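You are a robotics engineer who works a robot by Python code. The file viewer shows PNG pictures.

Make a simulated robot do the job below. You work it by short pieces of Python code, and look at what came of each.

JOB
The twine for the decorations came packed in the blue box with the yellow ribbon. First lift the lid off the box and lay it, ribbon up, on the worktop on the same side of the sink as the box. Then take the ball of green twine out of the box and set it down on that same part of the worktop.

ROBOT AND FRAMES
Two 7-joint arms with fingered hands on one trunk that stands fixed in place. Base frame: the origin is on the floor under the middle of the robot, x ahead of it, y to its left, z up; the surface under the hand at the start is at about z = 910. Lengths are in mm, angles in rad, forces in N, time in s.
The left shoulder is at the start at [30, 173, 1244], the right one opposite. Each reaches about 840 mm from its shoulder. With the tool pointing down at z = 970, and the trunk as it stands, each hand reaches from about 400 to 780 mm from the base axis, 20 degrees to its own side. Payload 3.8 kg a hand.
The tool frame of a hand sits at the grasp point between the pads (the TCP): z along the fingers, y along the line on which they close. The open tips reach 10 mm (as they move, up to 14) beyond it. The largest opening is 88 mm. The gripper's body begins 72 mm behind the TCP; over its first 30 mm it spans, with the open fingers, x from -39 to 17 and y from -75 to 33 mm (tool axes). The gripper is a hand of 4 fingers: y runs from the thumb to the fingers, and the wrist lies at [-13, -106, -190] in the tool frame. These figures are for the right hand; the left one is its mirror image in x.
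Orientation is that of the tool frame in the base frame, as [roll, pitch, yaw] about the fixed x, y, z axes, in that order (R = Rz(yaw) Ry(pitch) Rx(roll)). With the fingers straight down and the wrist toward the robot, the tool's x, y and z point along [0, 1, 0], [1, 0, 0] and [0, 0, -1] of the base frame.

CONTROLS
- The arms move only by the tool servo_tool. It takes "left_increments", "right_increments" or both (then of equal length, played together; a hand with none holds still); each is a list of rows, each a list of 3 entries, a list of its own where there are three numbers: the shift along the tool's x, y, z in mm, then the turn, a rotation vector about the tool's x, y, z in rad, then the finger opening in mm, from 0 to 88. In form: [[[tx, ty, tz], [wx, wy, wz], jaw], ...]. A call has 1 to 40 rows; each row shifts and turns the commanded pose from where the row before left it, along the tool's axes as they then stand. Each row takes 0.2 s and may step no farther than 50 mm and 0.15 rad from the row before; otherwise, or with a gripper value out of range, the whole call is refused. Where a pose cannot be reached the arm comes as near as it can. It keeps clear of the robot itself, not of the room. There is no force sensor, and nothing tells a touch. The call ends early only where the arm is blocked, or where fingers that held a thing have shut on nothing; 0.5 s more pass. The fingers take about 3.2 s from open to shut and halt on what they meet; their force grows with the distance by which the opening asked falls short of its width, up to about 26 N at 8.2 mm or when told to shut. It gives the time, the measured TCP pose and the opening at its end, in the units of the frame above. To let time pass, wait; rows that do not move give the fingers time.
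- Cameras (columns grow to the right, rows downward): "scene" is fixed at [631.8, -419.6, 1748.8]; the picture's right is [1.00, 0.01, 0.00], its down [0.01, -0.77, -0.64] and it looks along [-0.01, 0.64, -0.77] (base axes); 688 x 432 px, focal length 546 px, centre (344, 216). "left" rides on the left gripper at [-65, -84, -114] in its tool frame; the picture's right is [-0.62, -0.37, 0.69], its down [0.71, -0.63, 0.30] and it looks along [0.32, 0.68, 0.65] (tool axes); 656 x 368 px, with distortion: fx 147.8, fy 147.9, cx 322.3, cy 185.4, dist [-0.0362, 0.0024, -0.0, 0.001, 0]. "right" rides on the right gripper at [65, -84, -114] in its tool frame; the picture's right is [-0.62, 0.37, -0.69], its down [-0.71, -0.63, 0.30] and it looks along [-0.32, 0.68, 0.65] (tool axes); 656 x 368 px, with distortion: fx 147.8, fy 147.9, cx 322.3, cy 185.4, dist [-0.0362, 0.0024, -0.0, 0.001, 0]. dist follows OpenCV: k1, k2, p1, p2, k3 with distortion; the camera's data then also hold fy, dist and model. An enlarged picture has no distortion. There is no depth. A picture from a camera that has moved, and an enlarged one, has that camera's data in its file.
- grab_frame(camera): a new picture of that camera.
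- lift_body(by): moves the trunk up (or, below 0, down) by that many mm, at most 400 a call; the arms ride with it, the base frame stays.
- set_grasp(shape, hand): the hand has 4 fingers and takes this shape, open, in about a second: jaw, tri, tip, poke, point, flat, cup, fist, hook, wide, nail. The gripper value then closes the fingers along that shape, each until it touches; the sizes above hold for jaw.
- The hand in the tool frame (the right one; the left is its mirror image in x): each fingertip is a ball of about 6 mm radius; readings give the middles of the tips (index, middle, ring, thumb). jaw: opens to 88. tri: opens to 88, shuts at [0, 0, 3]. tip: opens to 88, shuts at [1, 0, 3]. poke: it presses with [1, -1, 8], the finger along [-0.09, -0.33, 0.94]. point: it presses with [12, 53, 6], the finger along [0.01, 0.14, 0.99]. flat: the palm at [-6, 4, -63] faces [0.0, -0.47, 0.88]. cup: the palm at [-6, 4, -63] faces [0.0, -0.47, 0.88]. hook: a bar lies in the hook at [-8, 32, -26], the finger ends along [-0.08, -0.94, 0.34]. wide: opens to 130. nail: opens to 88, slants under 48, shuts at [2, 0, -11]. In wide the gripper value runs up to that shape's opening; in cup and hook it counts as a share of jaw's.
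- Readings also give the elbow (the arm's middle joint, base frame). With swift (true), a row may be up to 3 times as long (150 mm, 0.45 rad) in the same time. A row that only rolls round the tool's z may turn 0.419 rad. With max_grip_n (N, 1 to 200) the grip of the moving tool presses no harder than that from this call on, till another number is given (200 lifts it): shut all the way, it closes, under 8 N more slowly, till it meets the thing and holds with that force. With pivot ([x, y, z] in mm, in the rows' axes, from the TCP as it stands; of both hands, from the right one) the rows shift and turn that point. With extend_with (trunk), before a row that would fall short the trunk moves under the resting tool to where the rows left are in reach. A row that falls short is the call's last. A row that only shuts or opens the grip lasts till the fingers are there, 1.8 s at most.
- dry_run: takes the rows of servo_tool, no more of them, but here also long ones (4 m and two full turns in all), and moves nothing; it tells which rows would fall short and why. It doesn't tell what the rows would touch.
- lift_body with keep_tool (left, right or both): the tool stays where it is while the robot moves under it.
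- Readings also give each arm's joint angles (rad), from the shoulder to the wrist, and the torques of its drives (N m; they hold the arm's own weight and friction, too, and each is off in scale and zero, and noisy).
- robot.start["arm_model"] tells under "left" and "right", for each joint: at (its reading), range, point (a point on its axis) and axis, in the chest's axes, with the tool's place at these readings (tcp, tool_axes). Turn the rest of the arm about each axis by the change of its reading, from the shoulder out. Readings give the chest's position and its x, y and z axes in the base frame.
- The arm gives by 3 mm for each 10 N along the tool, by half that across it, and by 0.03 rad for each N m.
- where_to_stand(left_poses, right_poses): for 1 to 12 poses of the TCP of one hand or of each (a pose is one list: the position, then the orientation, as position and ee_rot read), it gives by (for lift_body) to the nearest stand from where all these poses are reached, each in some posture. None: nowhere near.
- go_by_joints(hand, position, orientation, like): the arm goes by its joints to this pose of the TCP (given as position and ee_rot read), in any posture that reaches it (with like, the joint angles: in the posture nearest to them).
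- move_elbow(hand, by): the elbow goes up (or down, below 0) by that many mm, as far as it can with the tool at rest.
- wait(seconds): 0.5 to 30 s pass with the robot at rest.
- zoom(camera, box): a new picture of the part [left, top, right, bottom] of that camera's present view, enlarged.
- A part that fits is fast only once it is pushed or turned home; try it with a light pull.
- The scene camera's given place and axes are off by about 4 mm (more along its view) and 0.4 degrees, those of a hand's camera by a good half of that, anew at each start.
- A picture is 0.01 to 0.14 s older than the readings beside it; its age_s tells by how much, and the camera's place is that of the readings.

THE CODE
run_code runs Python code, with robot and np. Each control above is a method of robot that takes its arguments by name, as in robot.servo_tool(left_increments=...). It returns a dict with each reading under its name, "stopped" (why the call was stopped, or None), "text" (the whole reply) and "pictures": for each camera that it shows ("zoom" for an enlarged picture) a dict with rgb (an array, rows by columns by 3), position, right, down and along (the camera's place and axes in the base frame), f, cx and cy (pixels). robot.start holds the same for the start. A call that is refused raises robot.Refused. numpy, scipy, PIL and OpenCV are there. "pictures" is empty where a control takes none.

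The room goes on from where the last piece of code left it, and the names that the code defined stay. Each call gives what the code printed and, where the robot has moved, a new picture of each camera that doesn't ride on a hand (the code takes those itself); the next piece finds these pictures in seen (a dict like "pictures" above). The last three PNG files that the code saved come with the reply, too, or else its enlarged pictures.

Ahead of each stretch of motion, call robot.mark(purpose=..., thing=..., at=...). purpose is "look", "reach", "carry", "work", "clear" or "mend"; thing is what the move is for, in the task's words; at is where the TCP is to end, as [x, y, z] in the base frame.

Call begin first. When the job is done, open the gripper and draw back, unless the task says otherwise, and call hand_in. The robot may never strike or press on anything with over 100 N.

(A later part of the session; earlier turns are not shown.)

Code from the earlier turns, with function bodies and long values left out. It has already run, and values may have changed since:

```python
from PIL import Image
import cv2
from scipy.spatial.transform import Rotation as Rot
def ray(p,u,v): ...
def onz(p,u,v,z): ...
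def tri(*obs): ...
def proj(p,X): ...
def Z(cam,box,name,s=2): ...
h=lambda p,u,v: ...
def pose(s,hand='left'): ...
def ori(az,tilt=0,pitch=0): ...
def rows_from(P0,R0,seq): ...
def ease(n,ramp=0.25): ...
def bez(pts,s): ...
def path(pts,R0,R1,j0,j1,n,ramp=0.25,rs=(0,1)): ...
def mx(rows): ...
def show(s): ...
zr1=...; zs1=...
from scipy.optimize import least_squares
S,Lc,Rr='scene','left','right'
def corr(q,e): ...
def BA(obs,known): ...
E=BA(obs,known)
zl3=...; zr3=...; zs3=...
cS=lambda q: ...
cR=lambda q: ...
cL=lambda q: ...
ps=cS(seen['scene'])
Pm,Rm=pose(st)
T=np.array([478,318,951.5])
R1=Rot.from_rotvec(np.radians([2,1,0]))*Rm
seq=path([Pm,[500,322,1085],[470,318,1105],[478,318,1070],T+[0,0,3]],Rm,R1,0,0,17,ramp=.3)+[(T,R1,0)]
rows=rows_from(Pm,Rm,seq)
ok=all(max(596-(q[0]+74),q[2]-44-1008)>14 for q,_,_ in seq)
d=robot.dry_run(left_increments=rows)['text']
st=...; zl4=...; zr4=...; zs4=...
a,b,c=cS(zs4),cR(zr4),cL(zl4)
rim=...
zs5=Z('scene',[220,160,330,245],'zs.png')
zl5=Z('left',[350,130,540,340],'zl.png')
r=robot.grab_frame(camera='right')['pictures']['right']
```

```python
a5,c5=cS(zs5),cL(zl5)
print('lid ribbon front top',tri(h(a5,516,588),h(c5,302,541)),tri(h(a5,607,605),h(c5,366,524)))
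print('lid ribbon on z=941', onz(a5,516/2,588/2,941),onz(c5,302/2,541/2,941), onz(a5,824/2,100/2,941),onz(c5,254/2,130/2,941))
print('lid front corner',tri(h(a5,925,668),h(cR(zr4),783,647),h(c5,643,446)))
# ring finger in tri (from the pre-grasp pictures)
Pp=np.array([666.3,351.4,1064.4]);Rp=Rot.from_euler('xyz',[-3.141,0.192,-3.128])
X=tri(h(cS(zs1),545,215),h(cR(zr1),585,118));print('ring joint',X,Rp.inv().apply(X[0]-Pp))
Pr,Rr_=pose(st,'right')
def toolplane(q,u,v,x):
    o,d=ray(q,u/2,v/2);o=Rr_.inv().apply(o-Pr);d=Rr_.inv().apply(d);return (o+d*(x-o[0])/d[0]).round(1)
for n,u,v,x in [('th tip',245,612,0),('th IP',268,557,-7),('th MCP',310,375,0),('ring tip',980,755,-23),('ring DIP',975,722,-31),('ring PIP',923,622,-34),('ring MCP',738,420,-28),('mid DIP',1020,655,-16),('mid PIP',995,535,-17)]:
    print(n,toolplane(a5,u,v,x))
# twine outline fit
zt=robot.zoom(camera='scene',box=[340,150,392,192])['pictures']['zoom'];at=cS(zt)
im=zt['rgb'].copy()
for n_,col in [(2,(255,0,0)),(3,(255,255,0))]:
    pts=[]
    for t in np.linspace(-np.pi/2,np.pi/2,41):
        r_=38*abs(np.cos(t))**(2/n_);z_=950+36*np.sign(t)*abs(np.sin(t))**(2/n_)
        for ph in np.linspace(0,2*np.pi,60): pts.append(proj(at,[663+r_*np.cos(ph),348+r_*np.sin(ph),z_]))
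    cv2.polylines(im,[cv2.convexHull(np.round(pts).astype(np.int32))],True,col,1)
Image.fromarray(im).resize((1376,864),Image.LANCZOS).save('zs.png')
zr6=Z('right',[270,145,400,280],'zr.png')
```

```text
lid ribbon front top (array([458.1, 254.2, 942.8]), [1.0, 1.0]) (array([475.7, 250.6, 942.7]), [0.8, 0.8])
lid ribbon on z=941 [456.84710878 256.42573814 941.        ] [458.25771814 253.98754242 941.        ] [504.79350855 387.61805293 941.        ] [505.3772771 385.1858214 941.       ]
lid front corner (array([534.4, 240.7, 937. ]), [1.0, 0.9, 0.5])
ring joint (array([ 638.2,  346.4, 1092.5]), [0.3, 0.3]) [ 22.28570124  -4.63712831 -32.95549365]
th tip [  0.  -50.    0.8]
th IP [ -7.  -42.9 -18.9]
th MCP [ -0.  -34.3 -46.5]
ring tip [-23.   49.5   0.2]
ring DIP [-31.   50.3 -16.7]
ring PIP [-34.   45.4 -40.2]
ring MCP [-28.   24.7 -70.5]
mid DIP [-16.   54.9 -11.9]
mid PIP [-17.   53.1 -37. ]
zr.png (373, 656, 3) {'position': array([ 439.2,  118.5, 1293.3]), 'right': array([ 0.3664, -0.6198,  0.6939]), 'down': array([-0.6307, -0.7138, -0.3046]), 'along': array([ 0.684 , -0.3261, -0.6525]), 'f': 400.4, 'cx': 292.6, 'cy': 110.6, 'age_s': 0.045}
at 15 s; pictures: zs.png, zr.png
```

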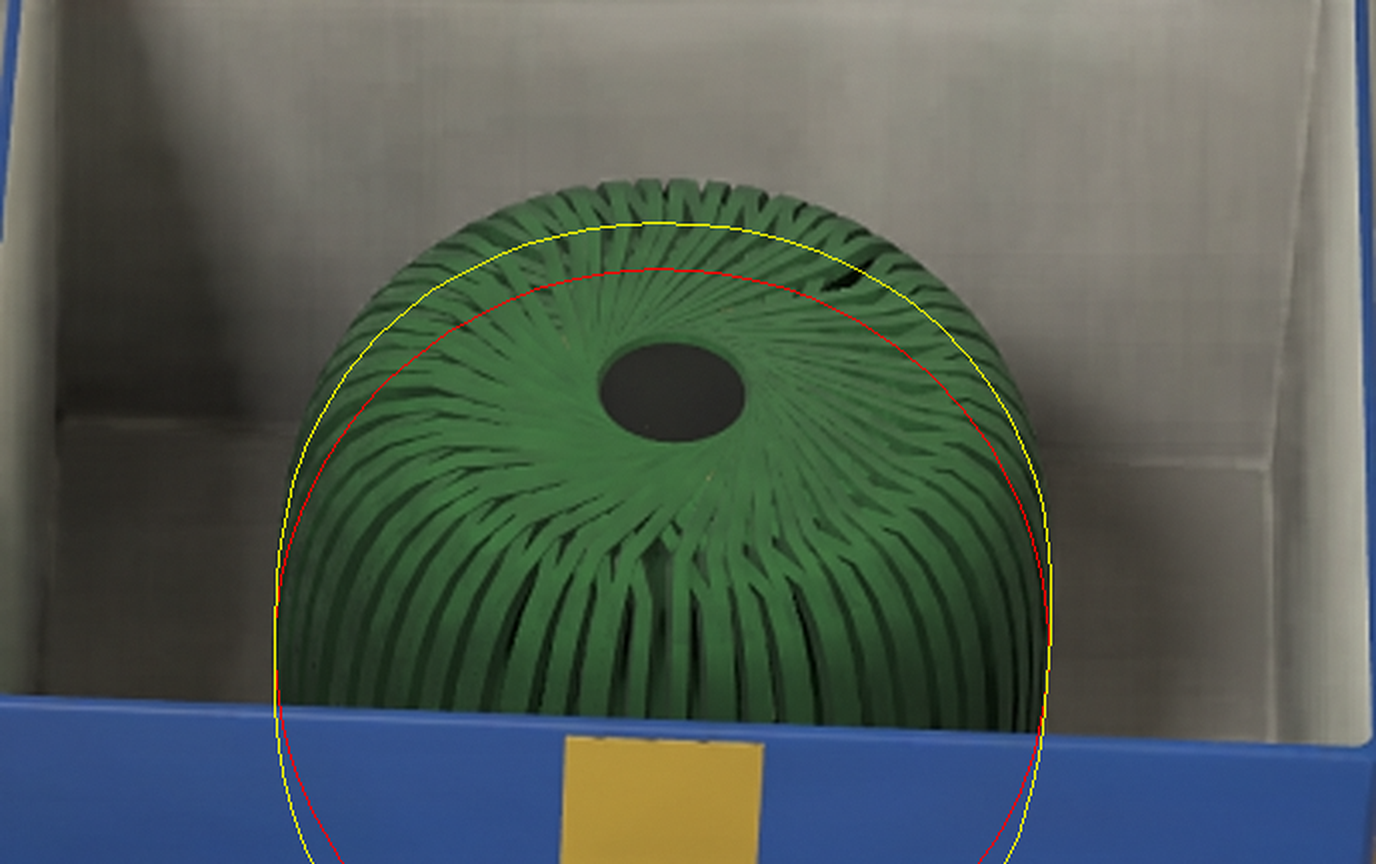

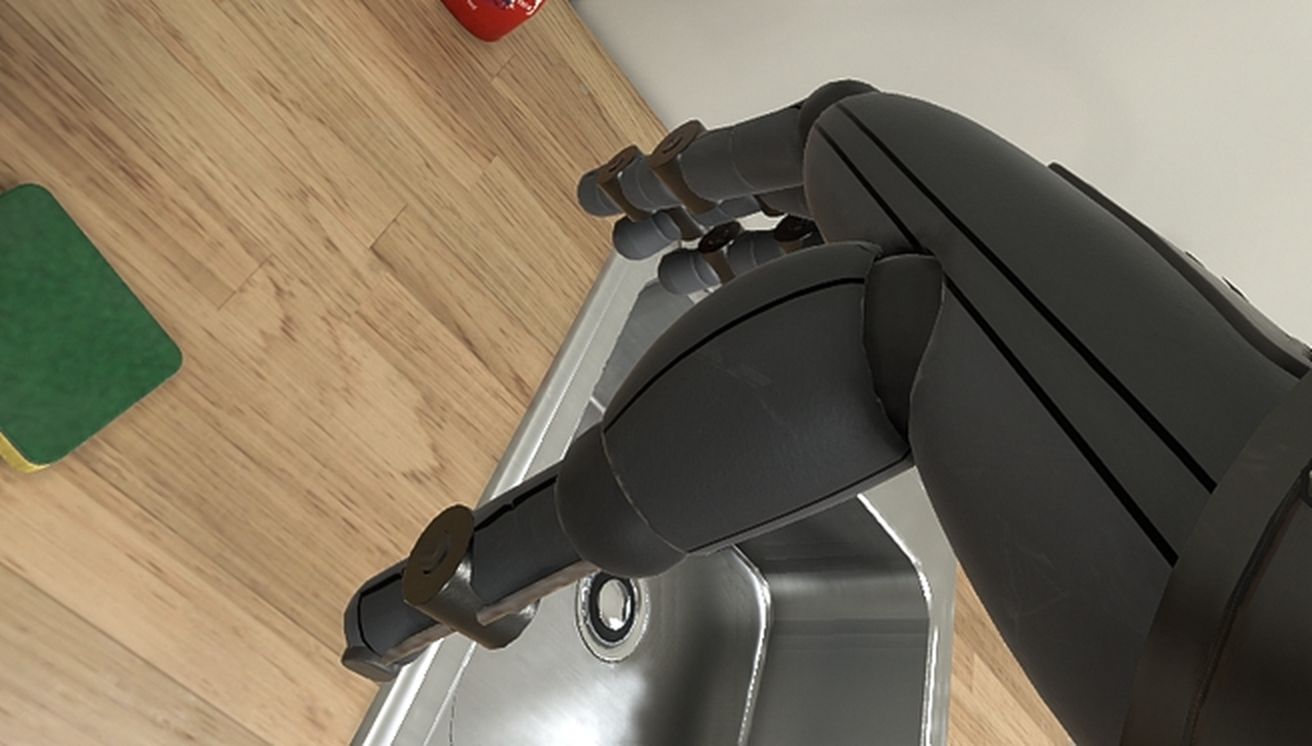

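```python
Pm,Rm=pose(st)
Rt=ori(43.5,0,-10)
pre=np.array([662,347,1032.])
up=Pm+[0,0,34]
seq1=[(Pm,Rm,30),(Pm+[0,0,5],Rm,34),(Pm+[0,0,17],Rm,38),(up,Rm,42)]
seq2=path([up,[480,320,1120],[650,346,1110],pre],Rm,Rt,42,88,14,ramp=.25,rs=(0.03,0.95))
seq2=[(a,b,min(88,46+5*i)) for i,(a,b,_) in enumerate(seq2)]
seq2=[(a,b,88 if j>84 else j) for a,b,j in seq2]
for q,R_,j in seq2: print(q.round(),j,(q+R_.apply([0,j/2+12,10])).round(),(q+R_.apply([0,-j/2-12,10])).round())
rows=rows_from(Pm,Rm,seq1+seq2);print(mx(rows))
d=robot.dry_run(left_increments=rows+rows_from(pre,Rt,path([pre,[662,347,961]],Rt,Rt,88,88,6)))['text'];print(d)
if 'every row' in d:
    robot.mark(purpose='clear',thing='lid of the blue box',at=up.tolist())
    st=robot.servo_tool(left_increments=rows[:4]);print(st['stopped'],st['left_position'],st['left_grip_width'])
    if st['stopped'] is None:
        robot.mark(purpose='reach',thing='ball of green twine',at=[662,347,961])
        st=robot.servo_tool(left_increments=rows[4:])
    show(st)
    l=robot.grab_frame(camera='left')['pictures']['left']
    zl7=Z('left',[270,130,450,300],'zl.png')
    zs7=Z('scene',[300,110,420,225],'zs.png')
    zr7=Z('right',[95,10,260,145],'zr.png')
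```

```text
[477. 318. 990.] 46 [477. 354. 981.] [480. 284. 979.]
[ 478.  318. 1001.] 51 [479. 356. 993.] [480. 281. 990.]
[ 482.  319. 1019.] 56 [ 485.  360. 1012.] [ 481.  280. 1007.]
[ 492.  321. 1043.] 61 [ 499.  364. 1036.] [ 488.  279. 1030.]
[ 508.  324. 1063.] 66 [ 519.  368. 1057.] [ 499.  281. 1049.]
[ 529.  327. 1078.] 71 [ 544.  373. 1073.] [ 516.  283. 1063.]
[ 553.  331. 1086.] 76 [ 573.  377. 1083.] [ 535.  286. 1070.]
[ 578.  335. 1089.] 81 [ 603.  382. 1086.] [ 555.  289. 1072.]
[ 603.  339. 1086.] 88 [ 634.  386. 1085.] [ 575.  293. 1068.]
[ 627.  342. 1077.] 88 [ 662.  387. 1076.] [ 595.  299. 1058.]
[ 648.  345. 1061.] 88 [ 686.  387. 1061.] [ 612.  306. 1042.]
[ 658.  347. 1046.] 88 [ 699.  386. 1046.] [ 619.  310. 1027.]
[ 661.  347. 1036.] 88 [ 703.  386. 1036.] [ 623.  310. 1016.]
[ 662.  347. 1032.] 88 [ 703.  386. 1032.] [ 623.  310. 1012.]
(np.float64(25.8), np.float64(0.088))
every row is in reach
left fingertips at the last pose, as now bent (base frame): [[678.0, 348.0, 960.0], [662.0, 357.0, 960.0], [638.0, 352.0, 1014.0], [656.0, 341.0, 957.0]]
None [476.8, 317.7, 985.6] 40.7
stopped None
clock 20.0
left_position [661.9, 347.7, 1032.3]
left_ee_rot [2.967, 0.002, 2.332]
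left_grip_width 86.0
left_fingertips [[-7.9, 50.0, 1.2], [7.5, 49.9, 3.3], [21.5, -5.7, -46.6], [0.1, -49.0, 0.6]]
left_joint angles [-0.159, 1.049, -0.604, 1.325, -1.22, 0.323, 1.763]
left_joint torques [-4.43, -17.24, -0.93, -5.23, -0.28, 0.02, 0.07]
left_elbow [321.5, 193.5, 1378.0]
right_position [522.9, 52.7, 1180.2]
chest position [-0.3, 0.0, 1243.8]
zl.png (373, 656, 3) {'position': array([ 632.6,  230.3, 1128.1]), 'right': array([ 0.2537, -0.6155, -0.7463]), 'down': array([-0.9029,  0.126 , -0.4109]), 'along': array([ 0.347 ,  0.7781, -0.5238]), 'f': 311.1, 'cx': 243.9, 'cy': 120.1, 'age_s': 0.042}
zs.png (432, 688, 3) {'position': array([ 631.8, -419.6, 1748.8]), 'right': array([0.9999, 0.0102, 0.    ]), 'down': array([ 0.0078, -0.7667, -0.6419]), 'along': array([-0.0066,  0.6419, -0.7668]), 'f': 2052.7, 'cx': 283.9, 'cy': 398.2, 'age_s': 0.036}
zr.png (373, 656, 3) {'position': array([ 439.2,  118.7, 1293.4]), 'right': array([ 0.3664, -0.6199,  0.694 ]), 'down': array([-0.6306, -0.7138, -0.3047]), 'along': array([ 0.6841, -0.3261, -0.6524]), 'f': 346.3, 'cx': 706.5, 'cy': 468.4, 'age_s': 0.027}
at 20 s; pictures: scene, zl.png, zs.png, zr.png
```

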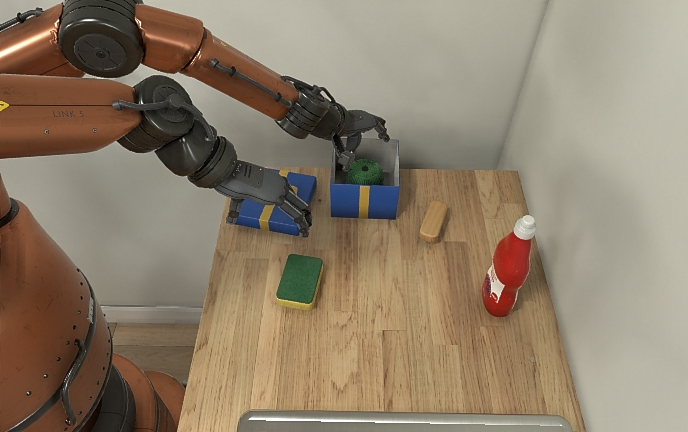

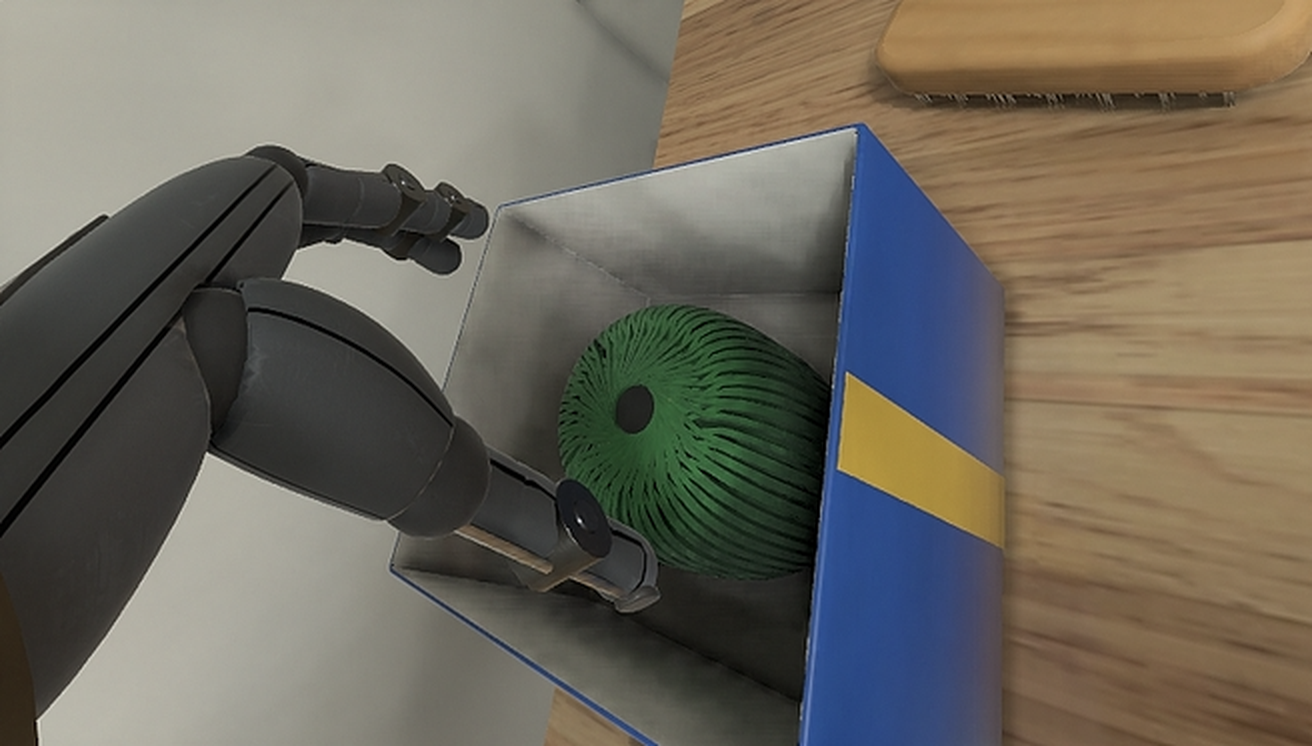

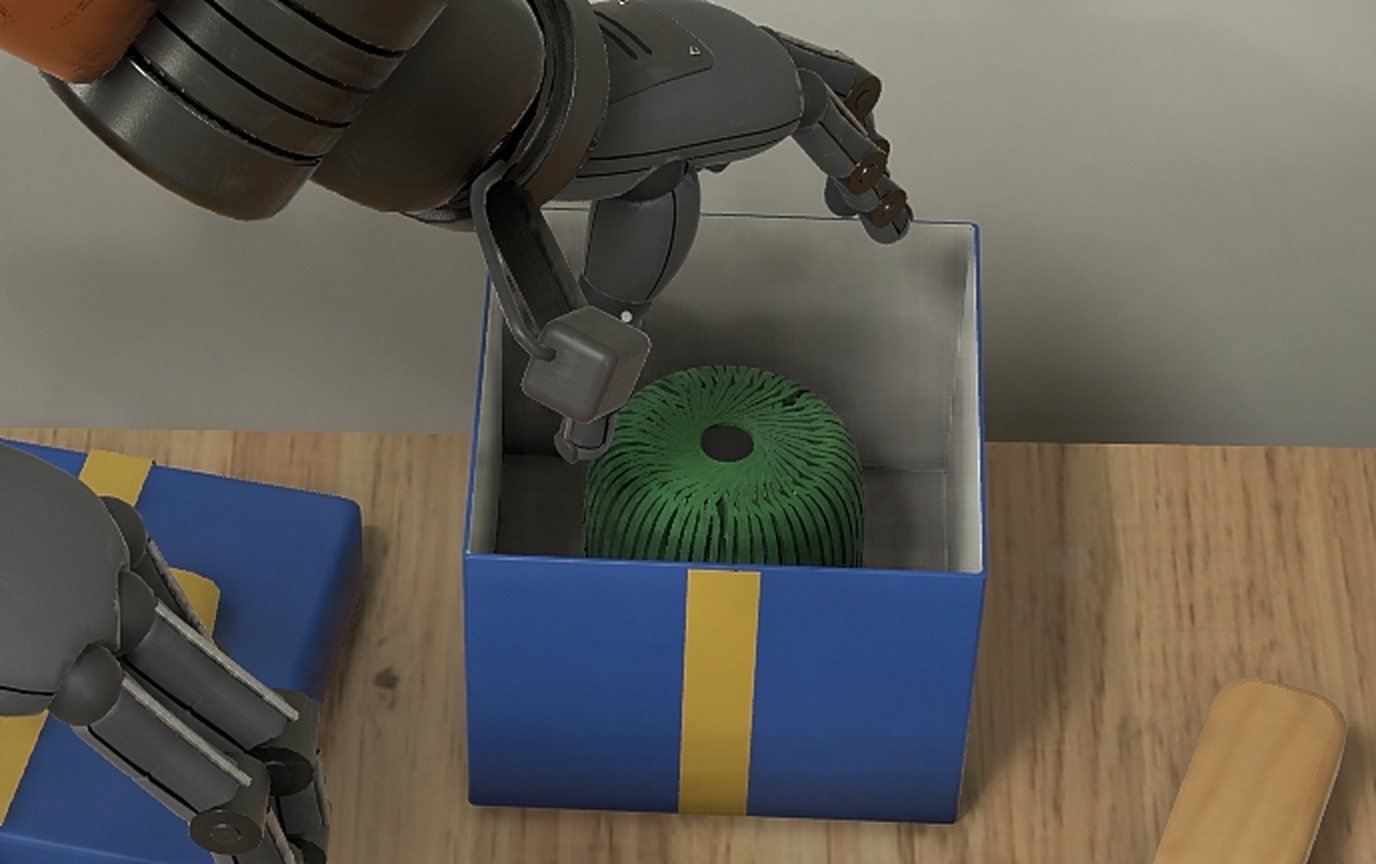

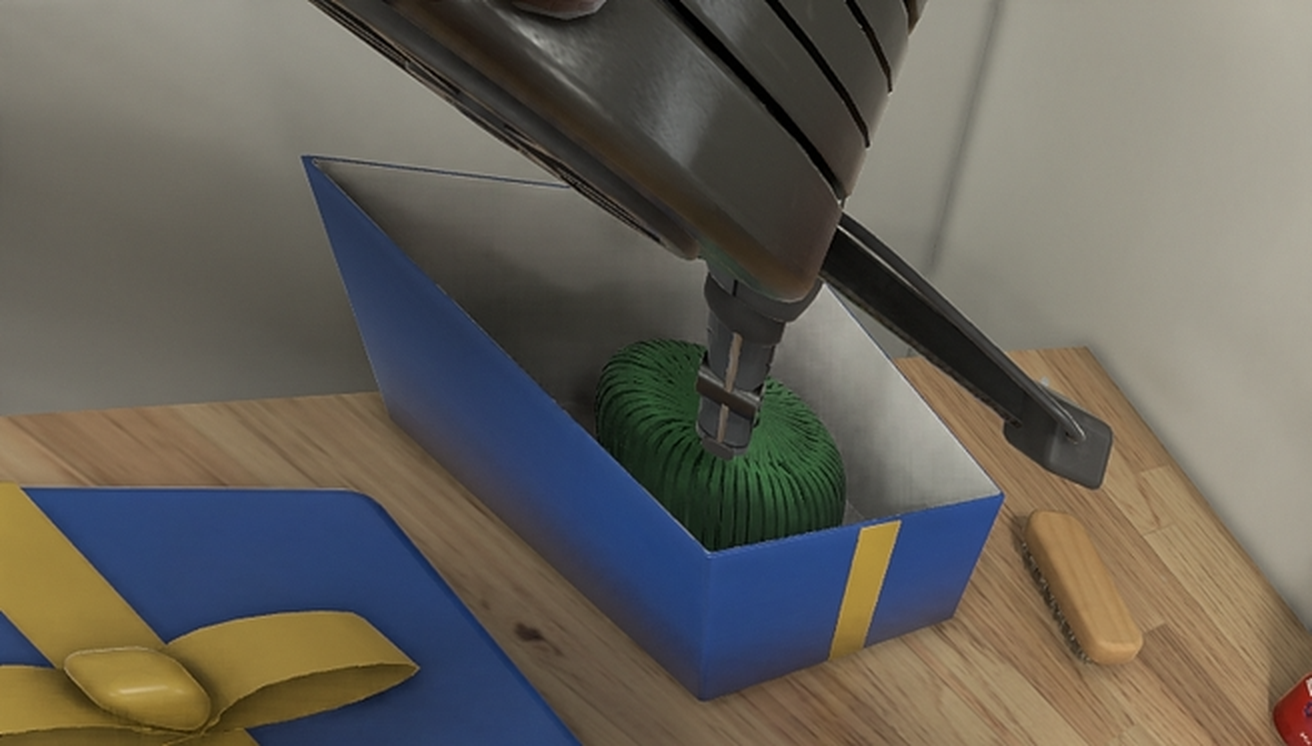

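```python
a,b,c=cS(zs7),cR(zr7),cL(zl7)
C=tri(h(a,727,442),h(c,634,409),h(cR(zr4),857,326));print('twine top',C, onz(c,634/2,409/2,985.5))
C=C[0]
Pm,Rm=pose(st);tips=Pm+Rm.apply(st['left_fingertips'])
u=np.array([np.cos(np.radians(43.5)),np.sin(np.radians(43.5)),0]);w=np.array([-u[1],u[0],0])
f=lambda X:np.round([(X-C)@u,(X-C)@w,X[2]-Pm[2]],1)
for t in tips: print('tip',f(t))
for n,o in dict(idx_tip=[h(a,887,224),h(c,470,221)],idx_DIP=[h(a,889,209),h(c,449,194)],idx_PIP=[h(a,865,172),h(c,402,179)],th_tip=[h(c,628,565),h(b,724,428),h(a,587,432)],th_IP=[h(c,562,542),h(b,728,390)],th_MCP=[h(c,440,478),h(b,745,305),h(a,612,295)]).items():
    X,e=tri(*o);print(n,f(X),e)
```

```text
twine top (array([663.2, 347.9, 984.9]), [0.8, 1.3, 0.6]) [663.47729644 345.84312129 985.5       ]
tip [48.4 -7.   7.5]
tip [48.6  8.4  5.4]
tip [-14.8  22.3  44.9]
tip [-49.2   0.7  -9.1]
idx_tip [48.1 -7.   4.6] [0.4, 0.4]
idx_DIP [ 39.8 -14.4  19.9] [0.1, 0.1]
idx_PIP [ 29.7 -14.9  37.9] [0.7, 0.7]
th_tip [-50.1  -0.1  -9.9] [2.5, 1.8, 0.8]
th_IP [-47.6   0.1   4.7] [1.2, 1.2]
th_MCP [-43.4  -2.   34.1] [1.8, 1.8, 0.9]
at 20 s; pictures: none, as the robot has not moved
```

```python
Pm,Rm=pose(st)
G=np.array([663.3,347.5,962.]);Rt=ori(43.5,0,-8)
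robot.mark(purpose='reach',thing='ball of green twine',at=G.tolist())
seq=path([Pm,G+[0,0,40],G],Rm,Rt,88,88,7,ramp=.4,rs=(0,.6))
rows=rows_from(Pm,Rm,seq);print(mx(rows))
st=robot.servo_tool(left_increments=rows);show(st)
if st['stopped'] is None and abs(st['left_position'][2]-G[2])<4:
    st=robot.servo_tool(left_increments=[[[0,0,0],[0,0,0],0]],max_grip_n=16);show(st)
zl8=Z('left',[270,130,450,300],'zl.png')
zs8=Z('scene',[320,125,410,205],'zs.png')
zr8=Z('right',[95,10,260,145],'zr.png')
```

```text
(np.float64(16.7), np.float64(0.013))
stopped None
clock 21.9
left_position [664.4, 347.1, 962.8]
left_ee_rot [3.0, 0.003, 2.327]
left_grip_width 86.0
left_fingertips [[-7.9, 50.0, 1.2], [7.5, 49.9, 3.3], [21.5, -5.7, -46.6], [0.1, -49.0, 0.6]]
left_joint angles [-0.086, 1.199, -0.59, 1.23, -1.271, 0.283, 1.859]
left_joint torques [-3.89, -18.55, -1.0, -5.55, -0.14, 0.02, 0.07]
left_elbow [340.3, 194.7, 1329.3]
right_position [523.3, 52.8, 1180.1]
chest position [-0.2, -0.1, 1243.2]
stopped None
clock 23.6
left_position [663.8, 347.8, 961.9]
left_ee_rot [3.0, 0.003, 2.327]
left_grip_width 69.7
left_fingertips [[-8.2, 36.7, 3.9], [7.4, 36.8, 2.5], [20.7, -5.8, -49.5], [-0.4, -42.2, 2.9]]
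left_joint angles [-0.086, 1.199, -0.588, 1.229, -1.271, 0.283, 1.859]
left_joint torques [-4.19, -18.08, -1.01, -5.47, -0.14, 0.12, 0.06]
left_elbow [343.2, 197.7, 1331.1]
right_position [523.3, 52.9, 1179.9]
chest position [0.3, 0.7, 1243.9]
zl.png (373, 656, 3) {'position': array([ 636.1,  232.9, 1062.7]), 'right': array([ 0.2325, -0.635 , -0.7367]), 'down': array([-0.9124,  0.1197, -0.3912]), 'along': array([ 0.3367,  0.7632, -0.5516]), 'f': 311.1, 'cx': 243.9, 'cy': 120.1, 'age_s': 0.052}
zs.png (432, 688, 3) {'position': array([ 631.8, -419.6, 1748.8]), 'right': array([0.9999, 0.0102, 0.    ]), 'down': array([ 0.0078, -0.7667, -0.6419]), 'along': array([-0.0066,  0.6419, -0.7668]), 'f': 2950.8, 'cx': 230.6, 'cy': 491.4, 'age_s': 0.046}
zr.png (373, 656, 3) {'position': array([ 439.7,  118.8, 1293.1]), 'right': array([ 0.3665, -0.6198,  0.6939]), 'down': array([-0.6307, -0.7138, -0.3045]), 'along': array([ 0.684 , -0.3261, -0.6525]), 'f': 346.3, 'cx': 706.5, 'cy': 468.4, 'age_s': 0.037}
at 24 s; pictures: scene, zl.png, zs.png, zr.png
```

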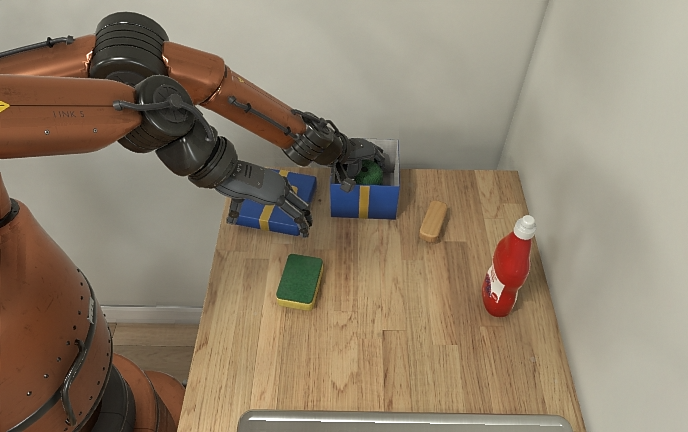

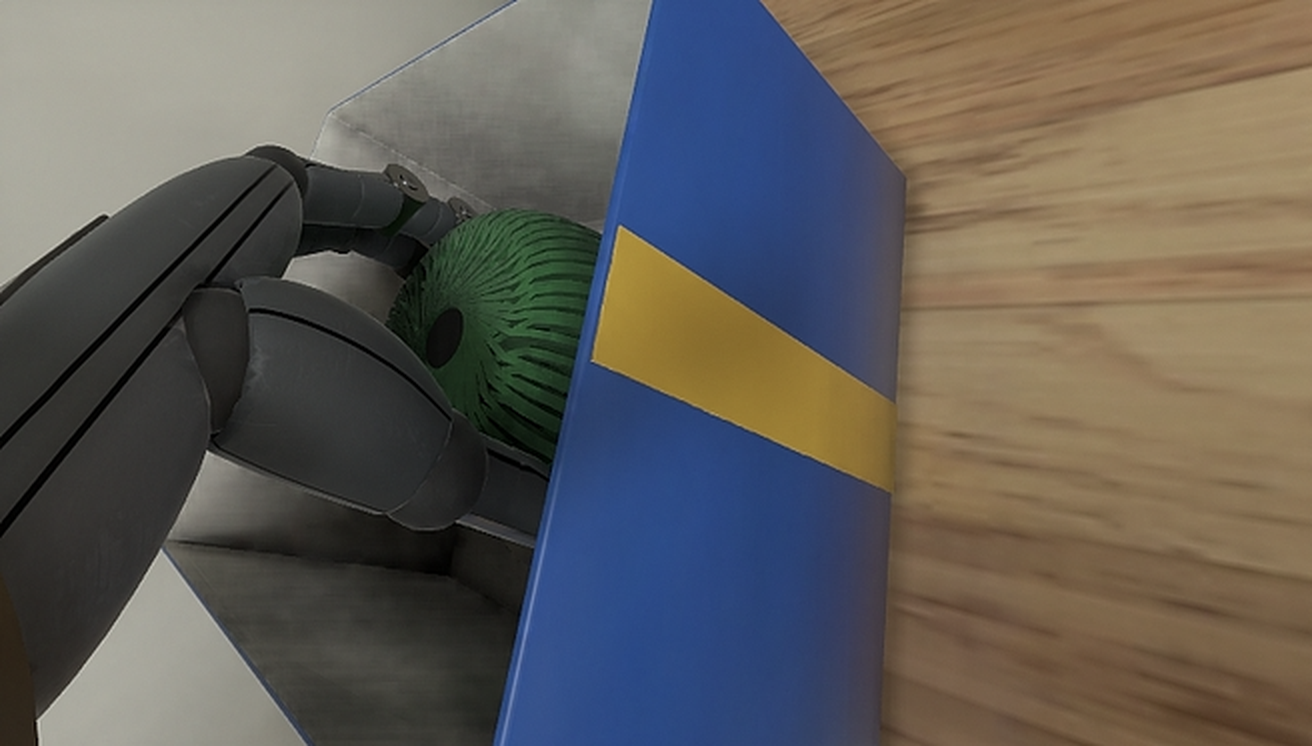

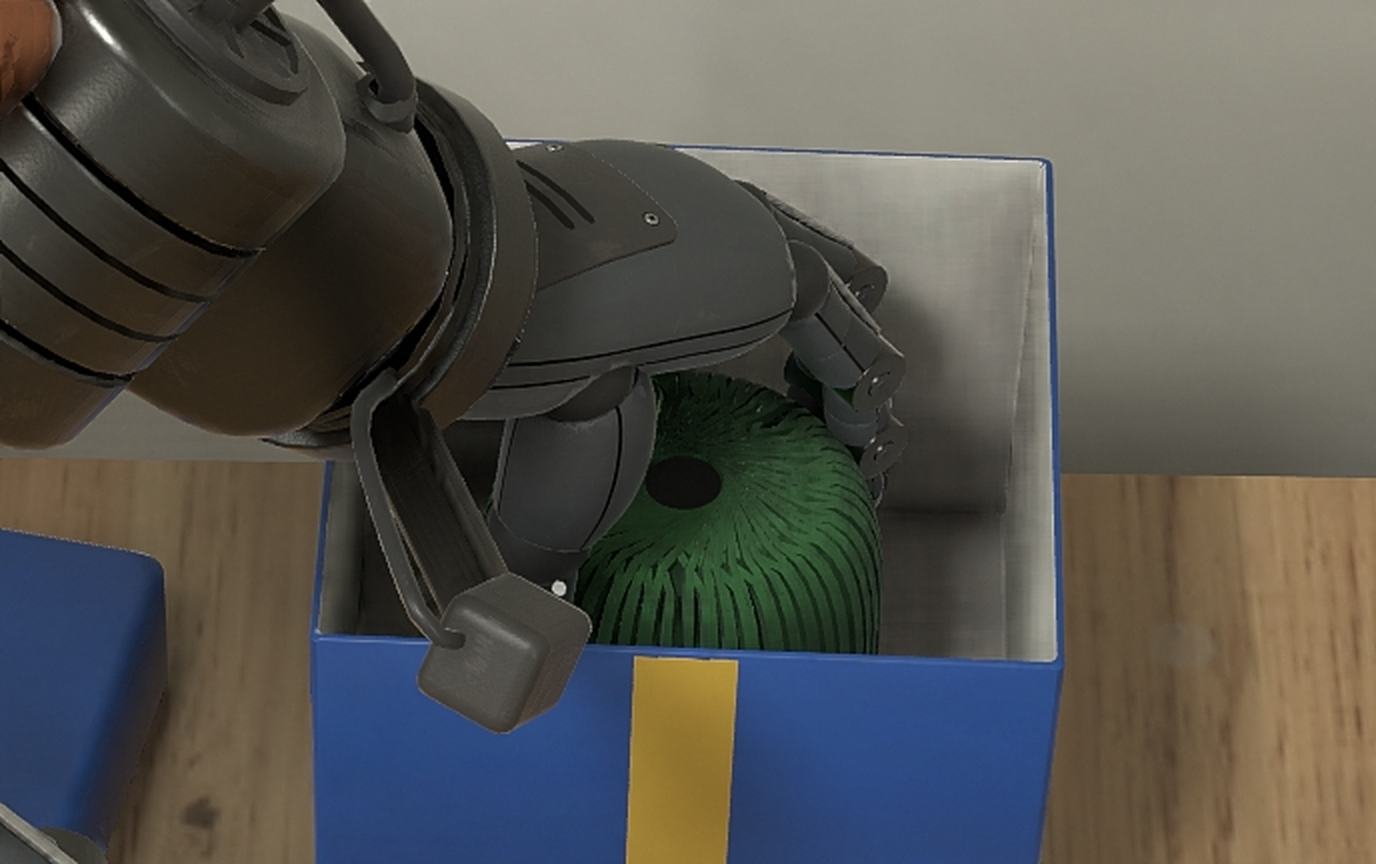

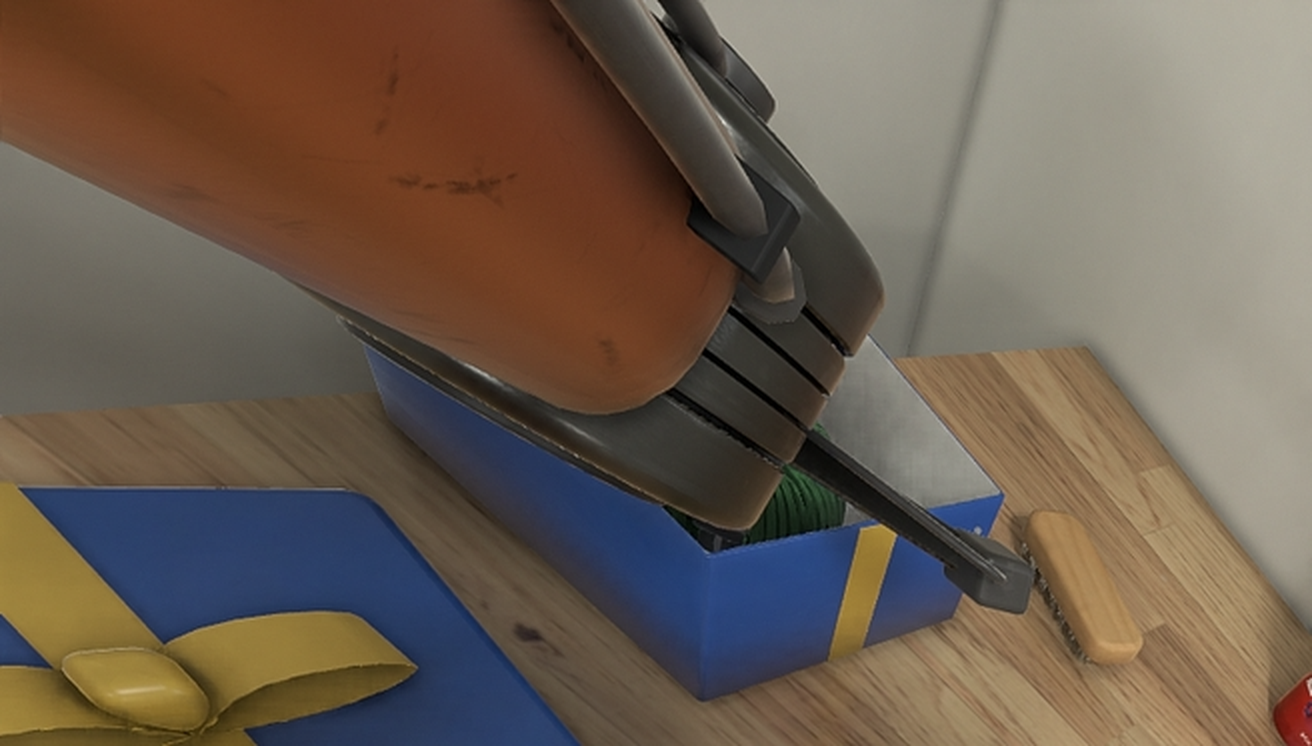

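```python
Pm,Rm=pose(st);Pg2=Pm.copy()
T=np.array([678,190,959.])
robot.mark(purpose='carry',thing='ball of green twine',at=T.tolist())
top=Pm+[0,0,112];Rtop=ori(32,0,-8);R2=ori(-12,0,-8)
s1=path([Pm,top],Rm,Rtop,0,0,8,ramp=.35,rs=(.55,1))
s2=path([top,[672,215,1088],[678,182,1110],[678,190,1060],T],Rtop,R2,0,0,14,ramp=.3,rs=(0,.6))
rows=rows_from(Pm,Rm,s1+s2);print(mx(rows))
d=robot.dry_run(left_increments=rows)['text'];print(d)
if 'every row' in d:
    st=robot.servo_tool(left_increments=rows[:8]);show(st)
    zl9=Z('left',[270,130,450,300],'zl.png')
    zs9=Z('scene',[300,85,420,205],'zs.png')
    zr9=Z('right',[95,10,260,145],'zr.png')
```

```text
(np.float64(27.7), np.float64(0.13))
every row is in reach
left fingertips at the last pose, as now bent (base frame): [[712.0, 173.0, 959.0], [715.0, 188.0, 960.0], [670.0, 212.0, 1007.0], [637.0, 197.0, 950.0]]
stopped None
clock 25.6
left_position [665.6, 344.5, 1074.5]
left_ee_rot [3.006, 0.0, 2.13]
left_grip_width 70.4
left_fingertips [[-7.8, 36.5, 3.8], [8.5, 36.4, 2.9], [20.9, -4.2, -54.9], [-0.2, -43.7, 2.8]]
left_joint angles [-0.023, 0.881, -0.377, 1.344, -1.185, 0.304, 1.381]
left_joint torques [-4.04, -18.67, 0.46, -6.76, -0.12, -0.18, 0.07]
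left_elbow [301.5, 240.1, 1410.3]
right_position [523.4, 53.1, 1179.8]
chest position [0.4, 0.8, 1243.9]
zl.png (373, 656, 3) {'position': array([ 615.3,  237.7, 1173.2]), 'right': array([ 0.0982, -0.6688, -0.737 ]), 'down': array([-0.8744,  0.2957, -0.3847]), 'along': array([ 0.4751,  0.6821, -0.5558]), 'f': 311.1, 'cx': 243.9, 'cy': 120.1, 'age_s': 0.041}
zs.png (432, 688, 3) {'position': array([ 631.8, -419.6, 1748.8]), 'right': array([0.9999, 0.0102, 0.    ]), 'down': array([ 0.0078, -0.7667, -0.6419]), 'along': array([-0.0066,  0.6419, -0.7668]), 'f': 1967.2, 'cx': 286.4, 'cy': 471.6, 'age_s': 0.035}
zr.png (373, 656, 3) {'position': array([ 439.8,  119. , 1293.1]), 'right': array([ 0.3666, -0.6197,  0.694 ]), 'down': array([-0.6307, -0.7139, -0.3044]), 'along': array([ 0.684 , -0.3262, -0.6525]), 'f': 346.3, 'cx': 706.5, 'cy': 468.4, 'age_s': 0.026}
at 26 s; pictures: scene, zl.png, zs.png, zr.png
```

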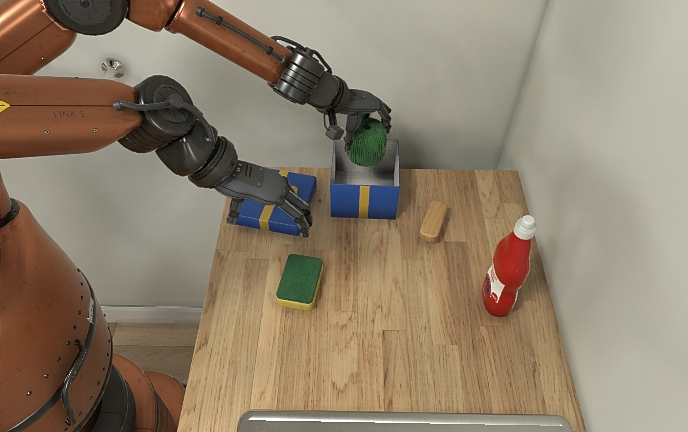

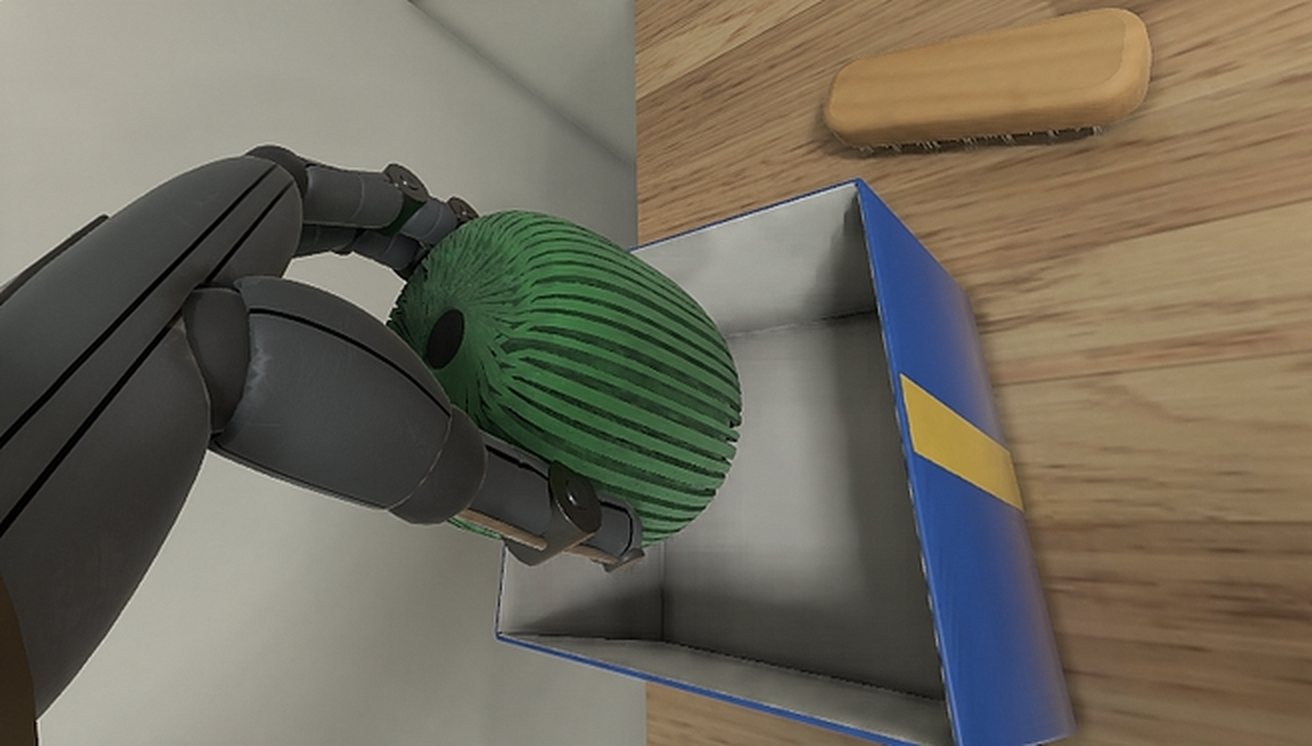

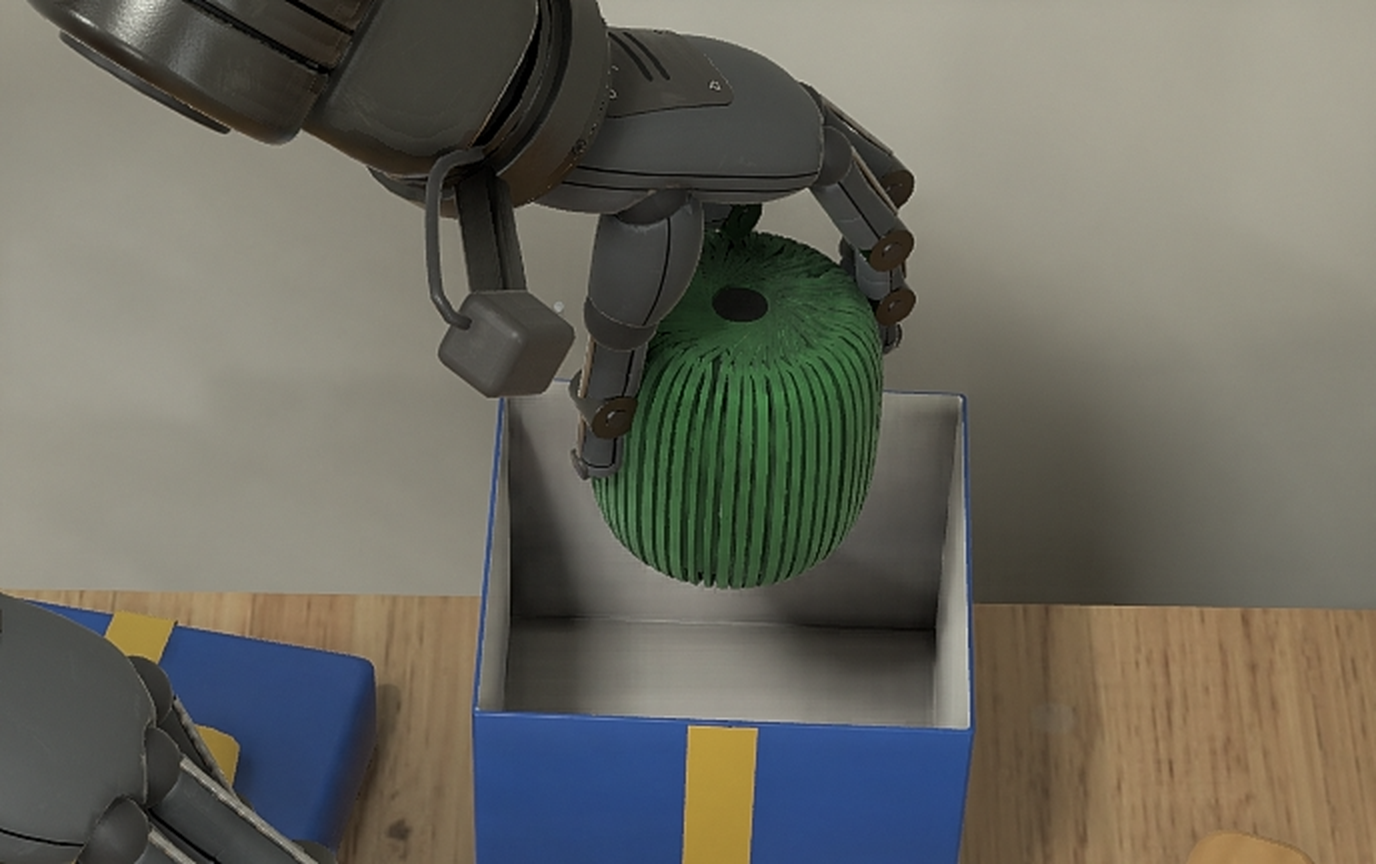

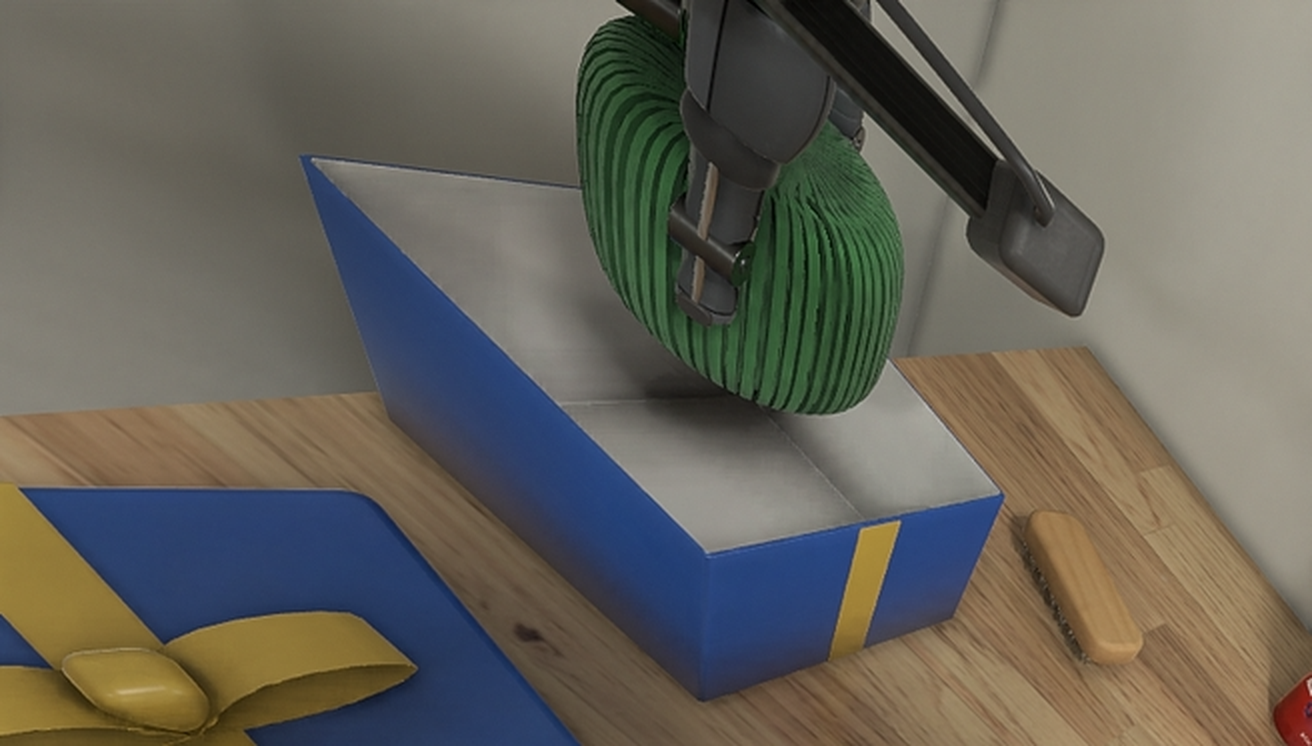

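```python
a,b,c=cS(zs9),cR(zr9),cL(zl9)
topc=tri(h(a,740,304),h(c,445,339));print(topc);topc=topc[0]
sil=[(a,[(603,520),(625,551),(660,574),(720,588),(780,582),(825,556),(858,515),(876,460),(883,390),(876,320),(845,268),(800,240),(765,231)]),
(b,[(610,20),(582,55),(576,110),(582,190),(598,260),(625,310),(660,345),(720,388),(780,411),(830,415),(870,392),(892,335),(904,260),(895,205),(870,165)]),
(c,[(400,298),(440,240),(480,215),(520,210),(570,220),(630,250),(690,295),(728,350),(742,410),(730,475),(700,515),(660,542)])]
ts=np.linspace(-np.pi/2,np.pi/2,61);ph=np.linspace(0,2*np.pi,72)
def model(x):
    R_=Rot.from_rotvec([x[3],x[4],0]);r_=x[5]*np.abs(np.cos(ts))**(2/x[7]);z_=x[6]*np.sign(ts)*np.abs(np.sin(ts))**(2/x[7])
    pts=np.stack([np.outer(r_,np.cos(ph)),np.outer(r_,np.sin(ph)),np.outer(z_,np.ones_like(ph))],-1).reshape(-1,3)
    return x[:3]+R_.apply(pts),R_
def rs_(x):
    pts,R_=model(x);out=list(x[:3]+R_.apply([0,0,x[6]-1.5])-topc)
    for q,uv in sil:
        d=pts-q['position'];zc=d@q['along'];px=np.c_[q['cx']+q['f']*(d@q['right'])/zc,q['cy']+q['f']*(d@q['down'])/zc]*2
        hull=cv2.convexHull(px.astype(np.float32))
        out+=[cv2.pointPolygonTest(hull,(float(u_),float(v_)),True)/4 for u_,v_ in uv]
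    return np.array(out)
x0=np.r_[topc-[0,0,36],0,0,38,37,3.5];sc=np.array([1,1,1,.02,.02,1,1,.2])
def jac(x): return np.stack([(rs_(x+np.eye(8)[i]*sc[i]*.1)-rs_(x-np.eye(8)[i]*sc[i]*.1))/(.2*sc[i]) for i in range(8)],1)
s=least_squares(rs_,x0,jac=jac,x_scale=sc);print(s.x.round(3),np.degrees(s.x[3:5]),np.std(s.fun))
pts,Rtw=model(s.x);print('lowest',pts[:,2].min());tw=s.x
```

```text
(array([ 663.5,  345.6, 1093.2]), [1.0, 1.0])
[ 6.626400e+02  3.443200e+02  1.059369e+03 -2.500000e-02  2.800000e-02
  3.768200e+01  3.609700e+01  5.415000e+00] [-1.43249778  1.59835951] 0.6880678143999334
lowest 1022.7505174171621
at 26 s; pictures: none, as the robot has not moved
```

```python
Pm,Rm=pose(st)
T=np.array([680,190,960.5])
R2=Rot.from_rotvec([0,0,np.radians(-44)])*Rtw.inv()*Rm
seq=path([Pm,[672,215,1090],[680,182,1110],[680,190,1060],T+[0,0,3]],Rm,R2,0,0,15,ramp=.3,rs=(0,.55))+[(T,R2,0)]
for q,R_,_ in seq: print(q.round(),'gap y',round(283-(q[1]+40)),'gap z',round(q[2]-52-1008),'cam',(q+R_.apply([-65,-84,-114])).round(),'wrist',(q+R_.apply([13,-106,-190])).round())
ok=all(max(283-(q[1]+40),q[2]-52-1008)>13 for q,_,_ in seq)
rows=rows_from(Pm,Rm,seq);print(mx(rows))
d=robot.dry_run(left_increments=rows)['text'];print(d,ok)
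if 'every row' in d and ok:
    robot.mark(purpose='carry',thing='ball of green twine',at=T.tolist())
    st=robot.servo_tool(left_increments=rows);show(st)
    zl10=Z('left',[270,130,450,300],'zl.png')
    zs10=Z('scene',[310,190,430,290],'zs.png')
    zr10=Z('right',[150,85,290,190],'zr.png')
```

```text
[ 666.  342. 1075.] gap y -99 gap z 15 cam [ 615.  235. 1176.] wrist [ 547.  285. 1249.]
[ 666.  333. 1076.] gap y -90 gap z 16 cam [ 611.  229. 1177.] wrist [ 545.  282. 1249.]
[ 667.  320. 1078.] gap y -77 gap z 18 cam [ 603.  219. 1179.] wrist [ 541.  277. 1251.]
[ 668.  300. 1080.] gap y -57 gap z 20 cam [ 594.  207. 1181.] wrist [ 538.  271. 1253.]
[ 670.  275. 1084.] gap y -32 gap z 24 cam [ 584.  193. 1184.] wrist [ 536.  263. 1255.]
[ 672.  251. 1087.] gap y -8 gap z 27 cam [ 575.  180. 1186.] wrist [ 536.  255. 1258.]
[ 674.  226. 1088.] gap y 17 gap z 28 cam [ 568.  168. 1187.] wrist [ 539.  248. 1258.]
[ 677.  202. 1081.] gap y 41 gap z 21 cam [ 564.  159. 1178.] wrist [ 545.  242. 1250.]
[ 679.  192. 1058.] gap y 51 gap z -2 cam [ 565.  149. 1156.] wrist [ 547.  232. 1227.]
[ 680.  190. 1033.] gap y 53 gap z -27 cam [ 566.  147. 1131.] wrist [ 548.  230. 1202.]
[ 680.  190. 1008.] gap y 53 gap z -52 cam [ 566.  147. 1106.] wrist [ 548.  230. 1177.]
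[680. 190. 989.] gap y 53 gap z -71 cam [ 566.  147. 1086.] wrist [ 548.  230. 1158.]
[680. 190. 975.] gap y 53 gap z -85 cam [ 566.  147. 1072.] wrist [ 548.  230. 1144.]
[680. 190. 966.] gap y 53 gap z -94 cam [ 566.  147. 1064.] wrist [ 548.  230. 1135.]
[680. 190. 964.] gap y 53 gap z -96 cam [ 566.  147. 1061.] wrist [ 548.  230. 1133.]
[680. 190. 960.] gap y 53 gap z -100 cam [ 566.  147. 1058.] wrist [ 548.  230. 1130.]
(np.float64(25.1), np.float64(0.132))
every row is in reach
left fingertips at the last pose, as now bent (base frame): [[712.0, 177.0, 961.0], [715.0, 192.0, 962.0], [670.0, 215.0, 1012.0], [637.0, 201.0, 948.0]] True
stopped None
clock 29.1
left_position [677.7, 191.2, 957.5]
left_ee_rot [2.974, -0.009, 1.362]
left_grip_width 69.3
left_fingertips [[-7.0, 36.2, 4.8], [6.4, 36.2, 2.8], [20.9, -4.2, -54.9], [-0.2, -43.7, 2.8]]
left_joint angles [-0.023, 1.134, -0.339, 1.326, -1.037, -0.234, 0.759]
left_joint torques [-4.57, -20.12, 0.49, -5.2, 0.1, -0.55, 0.06]
left_elbow [336.5, 215.8, 1344.3]
right_position [523.3, 52.9, 1179.9]
chest position [0.3, 0.6, 1244.2]
zl.png (373, 656, 3) {'position': array([ 563.7,  148.9, 1054.8]), 'right': array([-0.3699, -0.5478, -0.7504]), 'down': array([-0.4088,  0.8212, -0.3981]), 'along': array([ 0.8344,  0.1594, -0.5277]), 'f': 311.1, 'cx': 243.9, 'cy': 120.1, 'age_s': 0.021}
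zs.png (432, 688, 3) {'position': array([ 631.8, -419.6, 1748.8]), 'right': array([0.9999, 0.0102, 0.    ]), 'down': array([ 0.0078, -0.7667, -0.6419]), 'along': array([-0.0066,  0.6419, -0.7668]), 'f': 2360.6, 'cx': 231.7, 'cy': 112.3, 'age_s': 0.048}
zr.png (373, 656, 3) {'position': array([ 439.7,  118.8, 1293.1]), 'right': array([ 0.3665, -0.6198,  0.6939]), 'down': array([-0.6307, -0.7138, -0.3045]), 'along': array([ 0.684 , -0.3261, -0.6525]), 'f': 490.2, 'cx': 688.5, 'cy': 356.9, 'age_s': 0.039}
at 29 s; pictures: scene, zl.png, zs.png, zr.png
```

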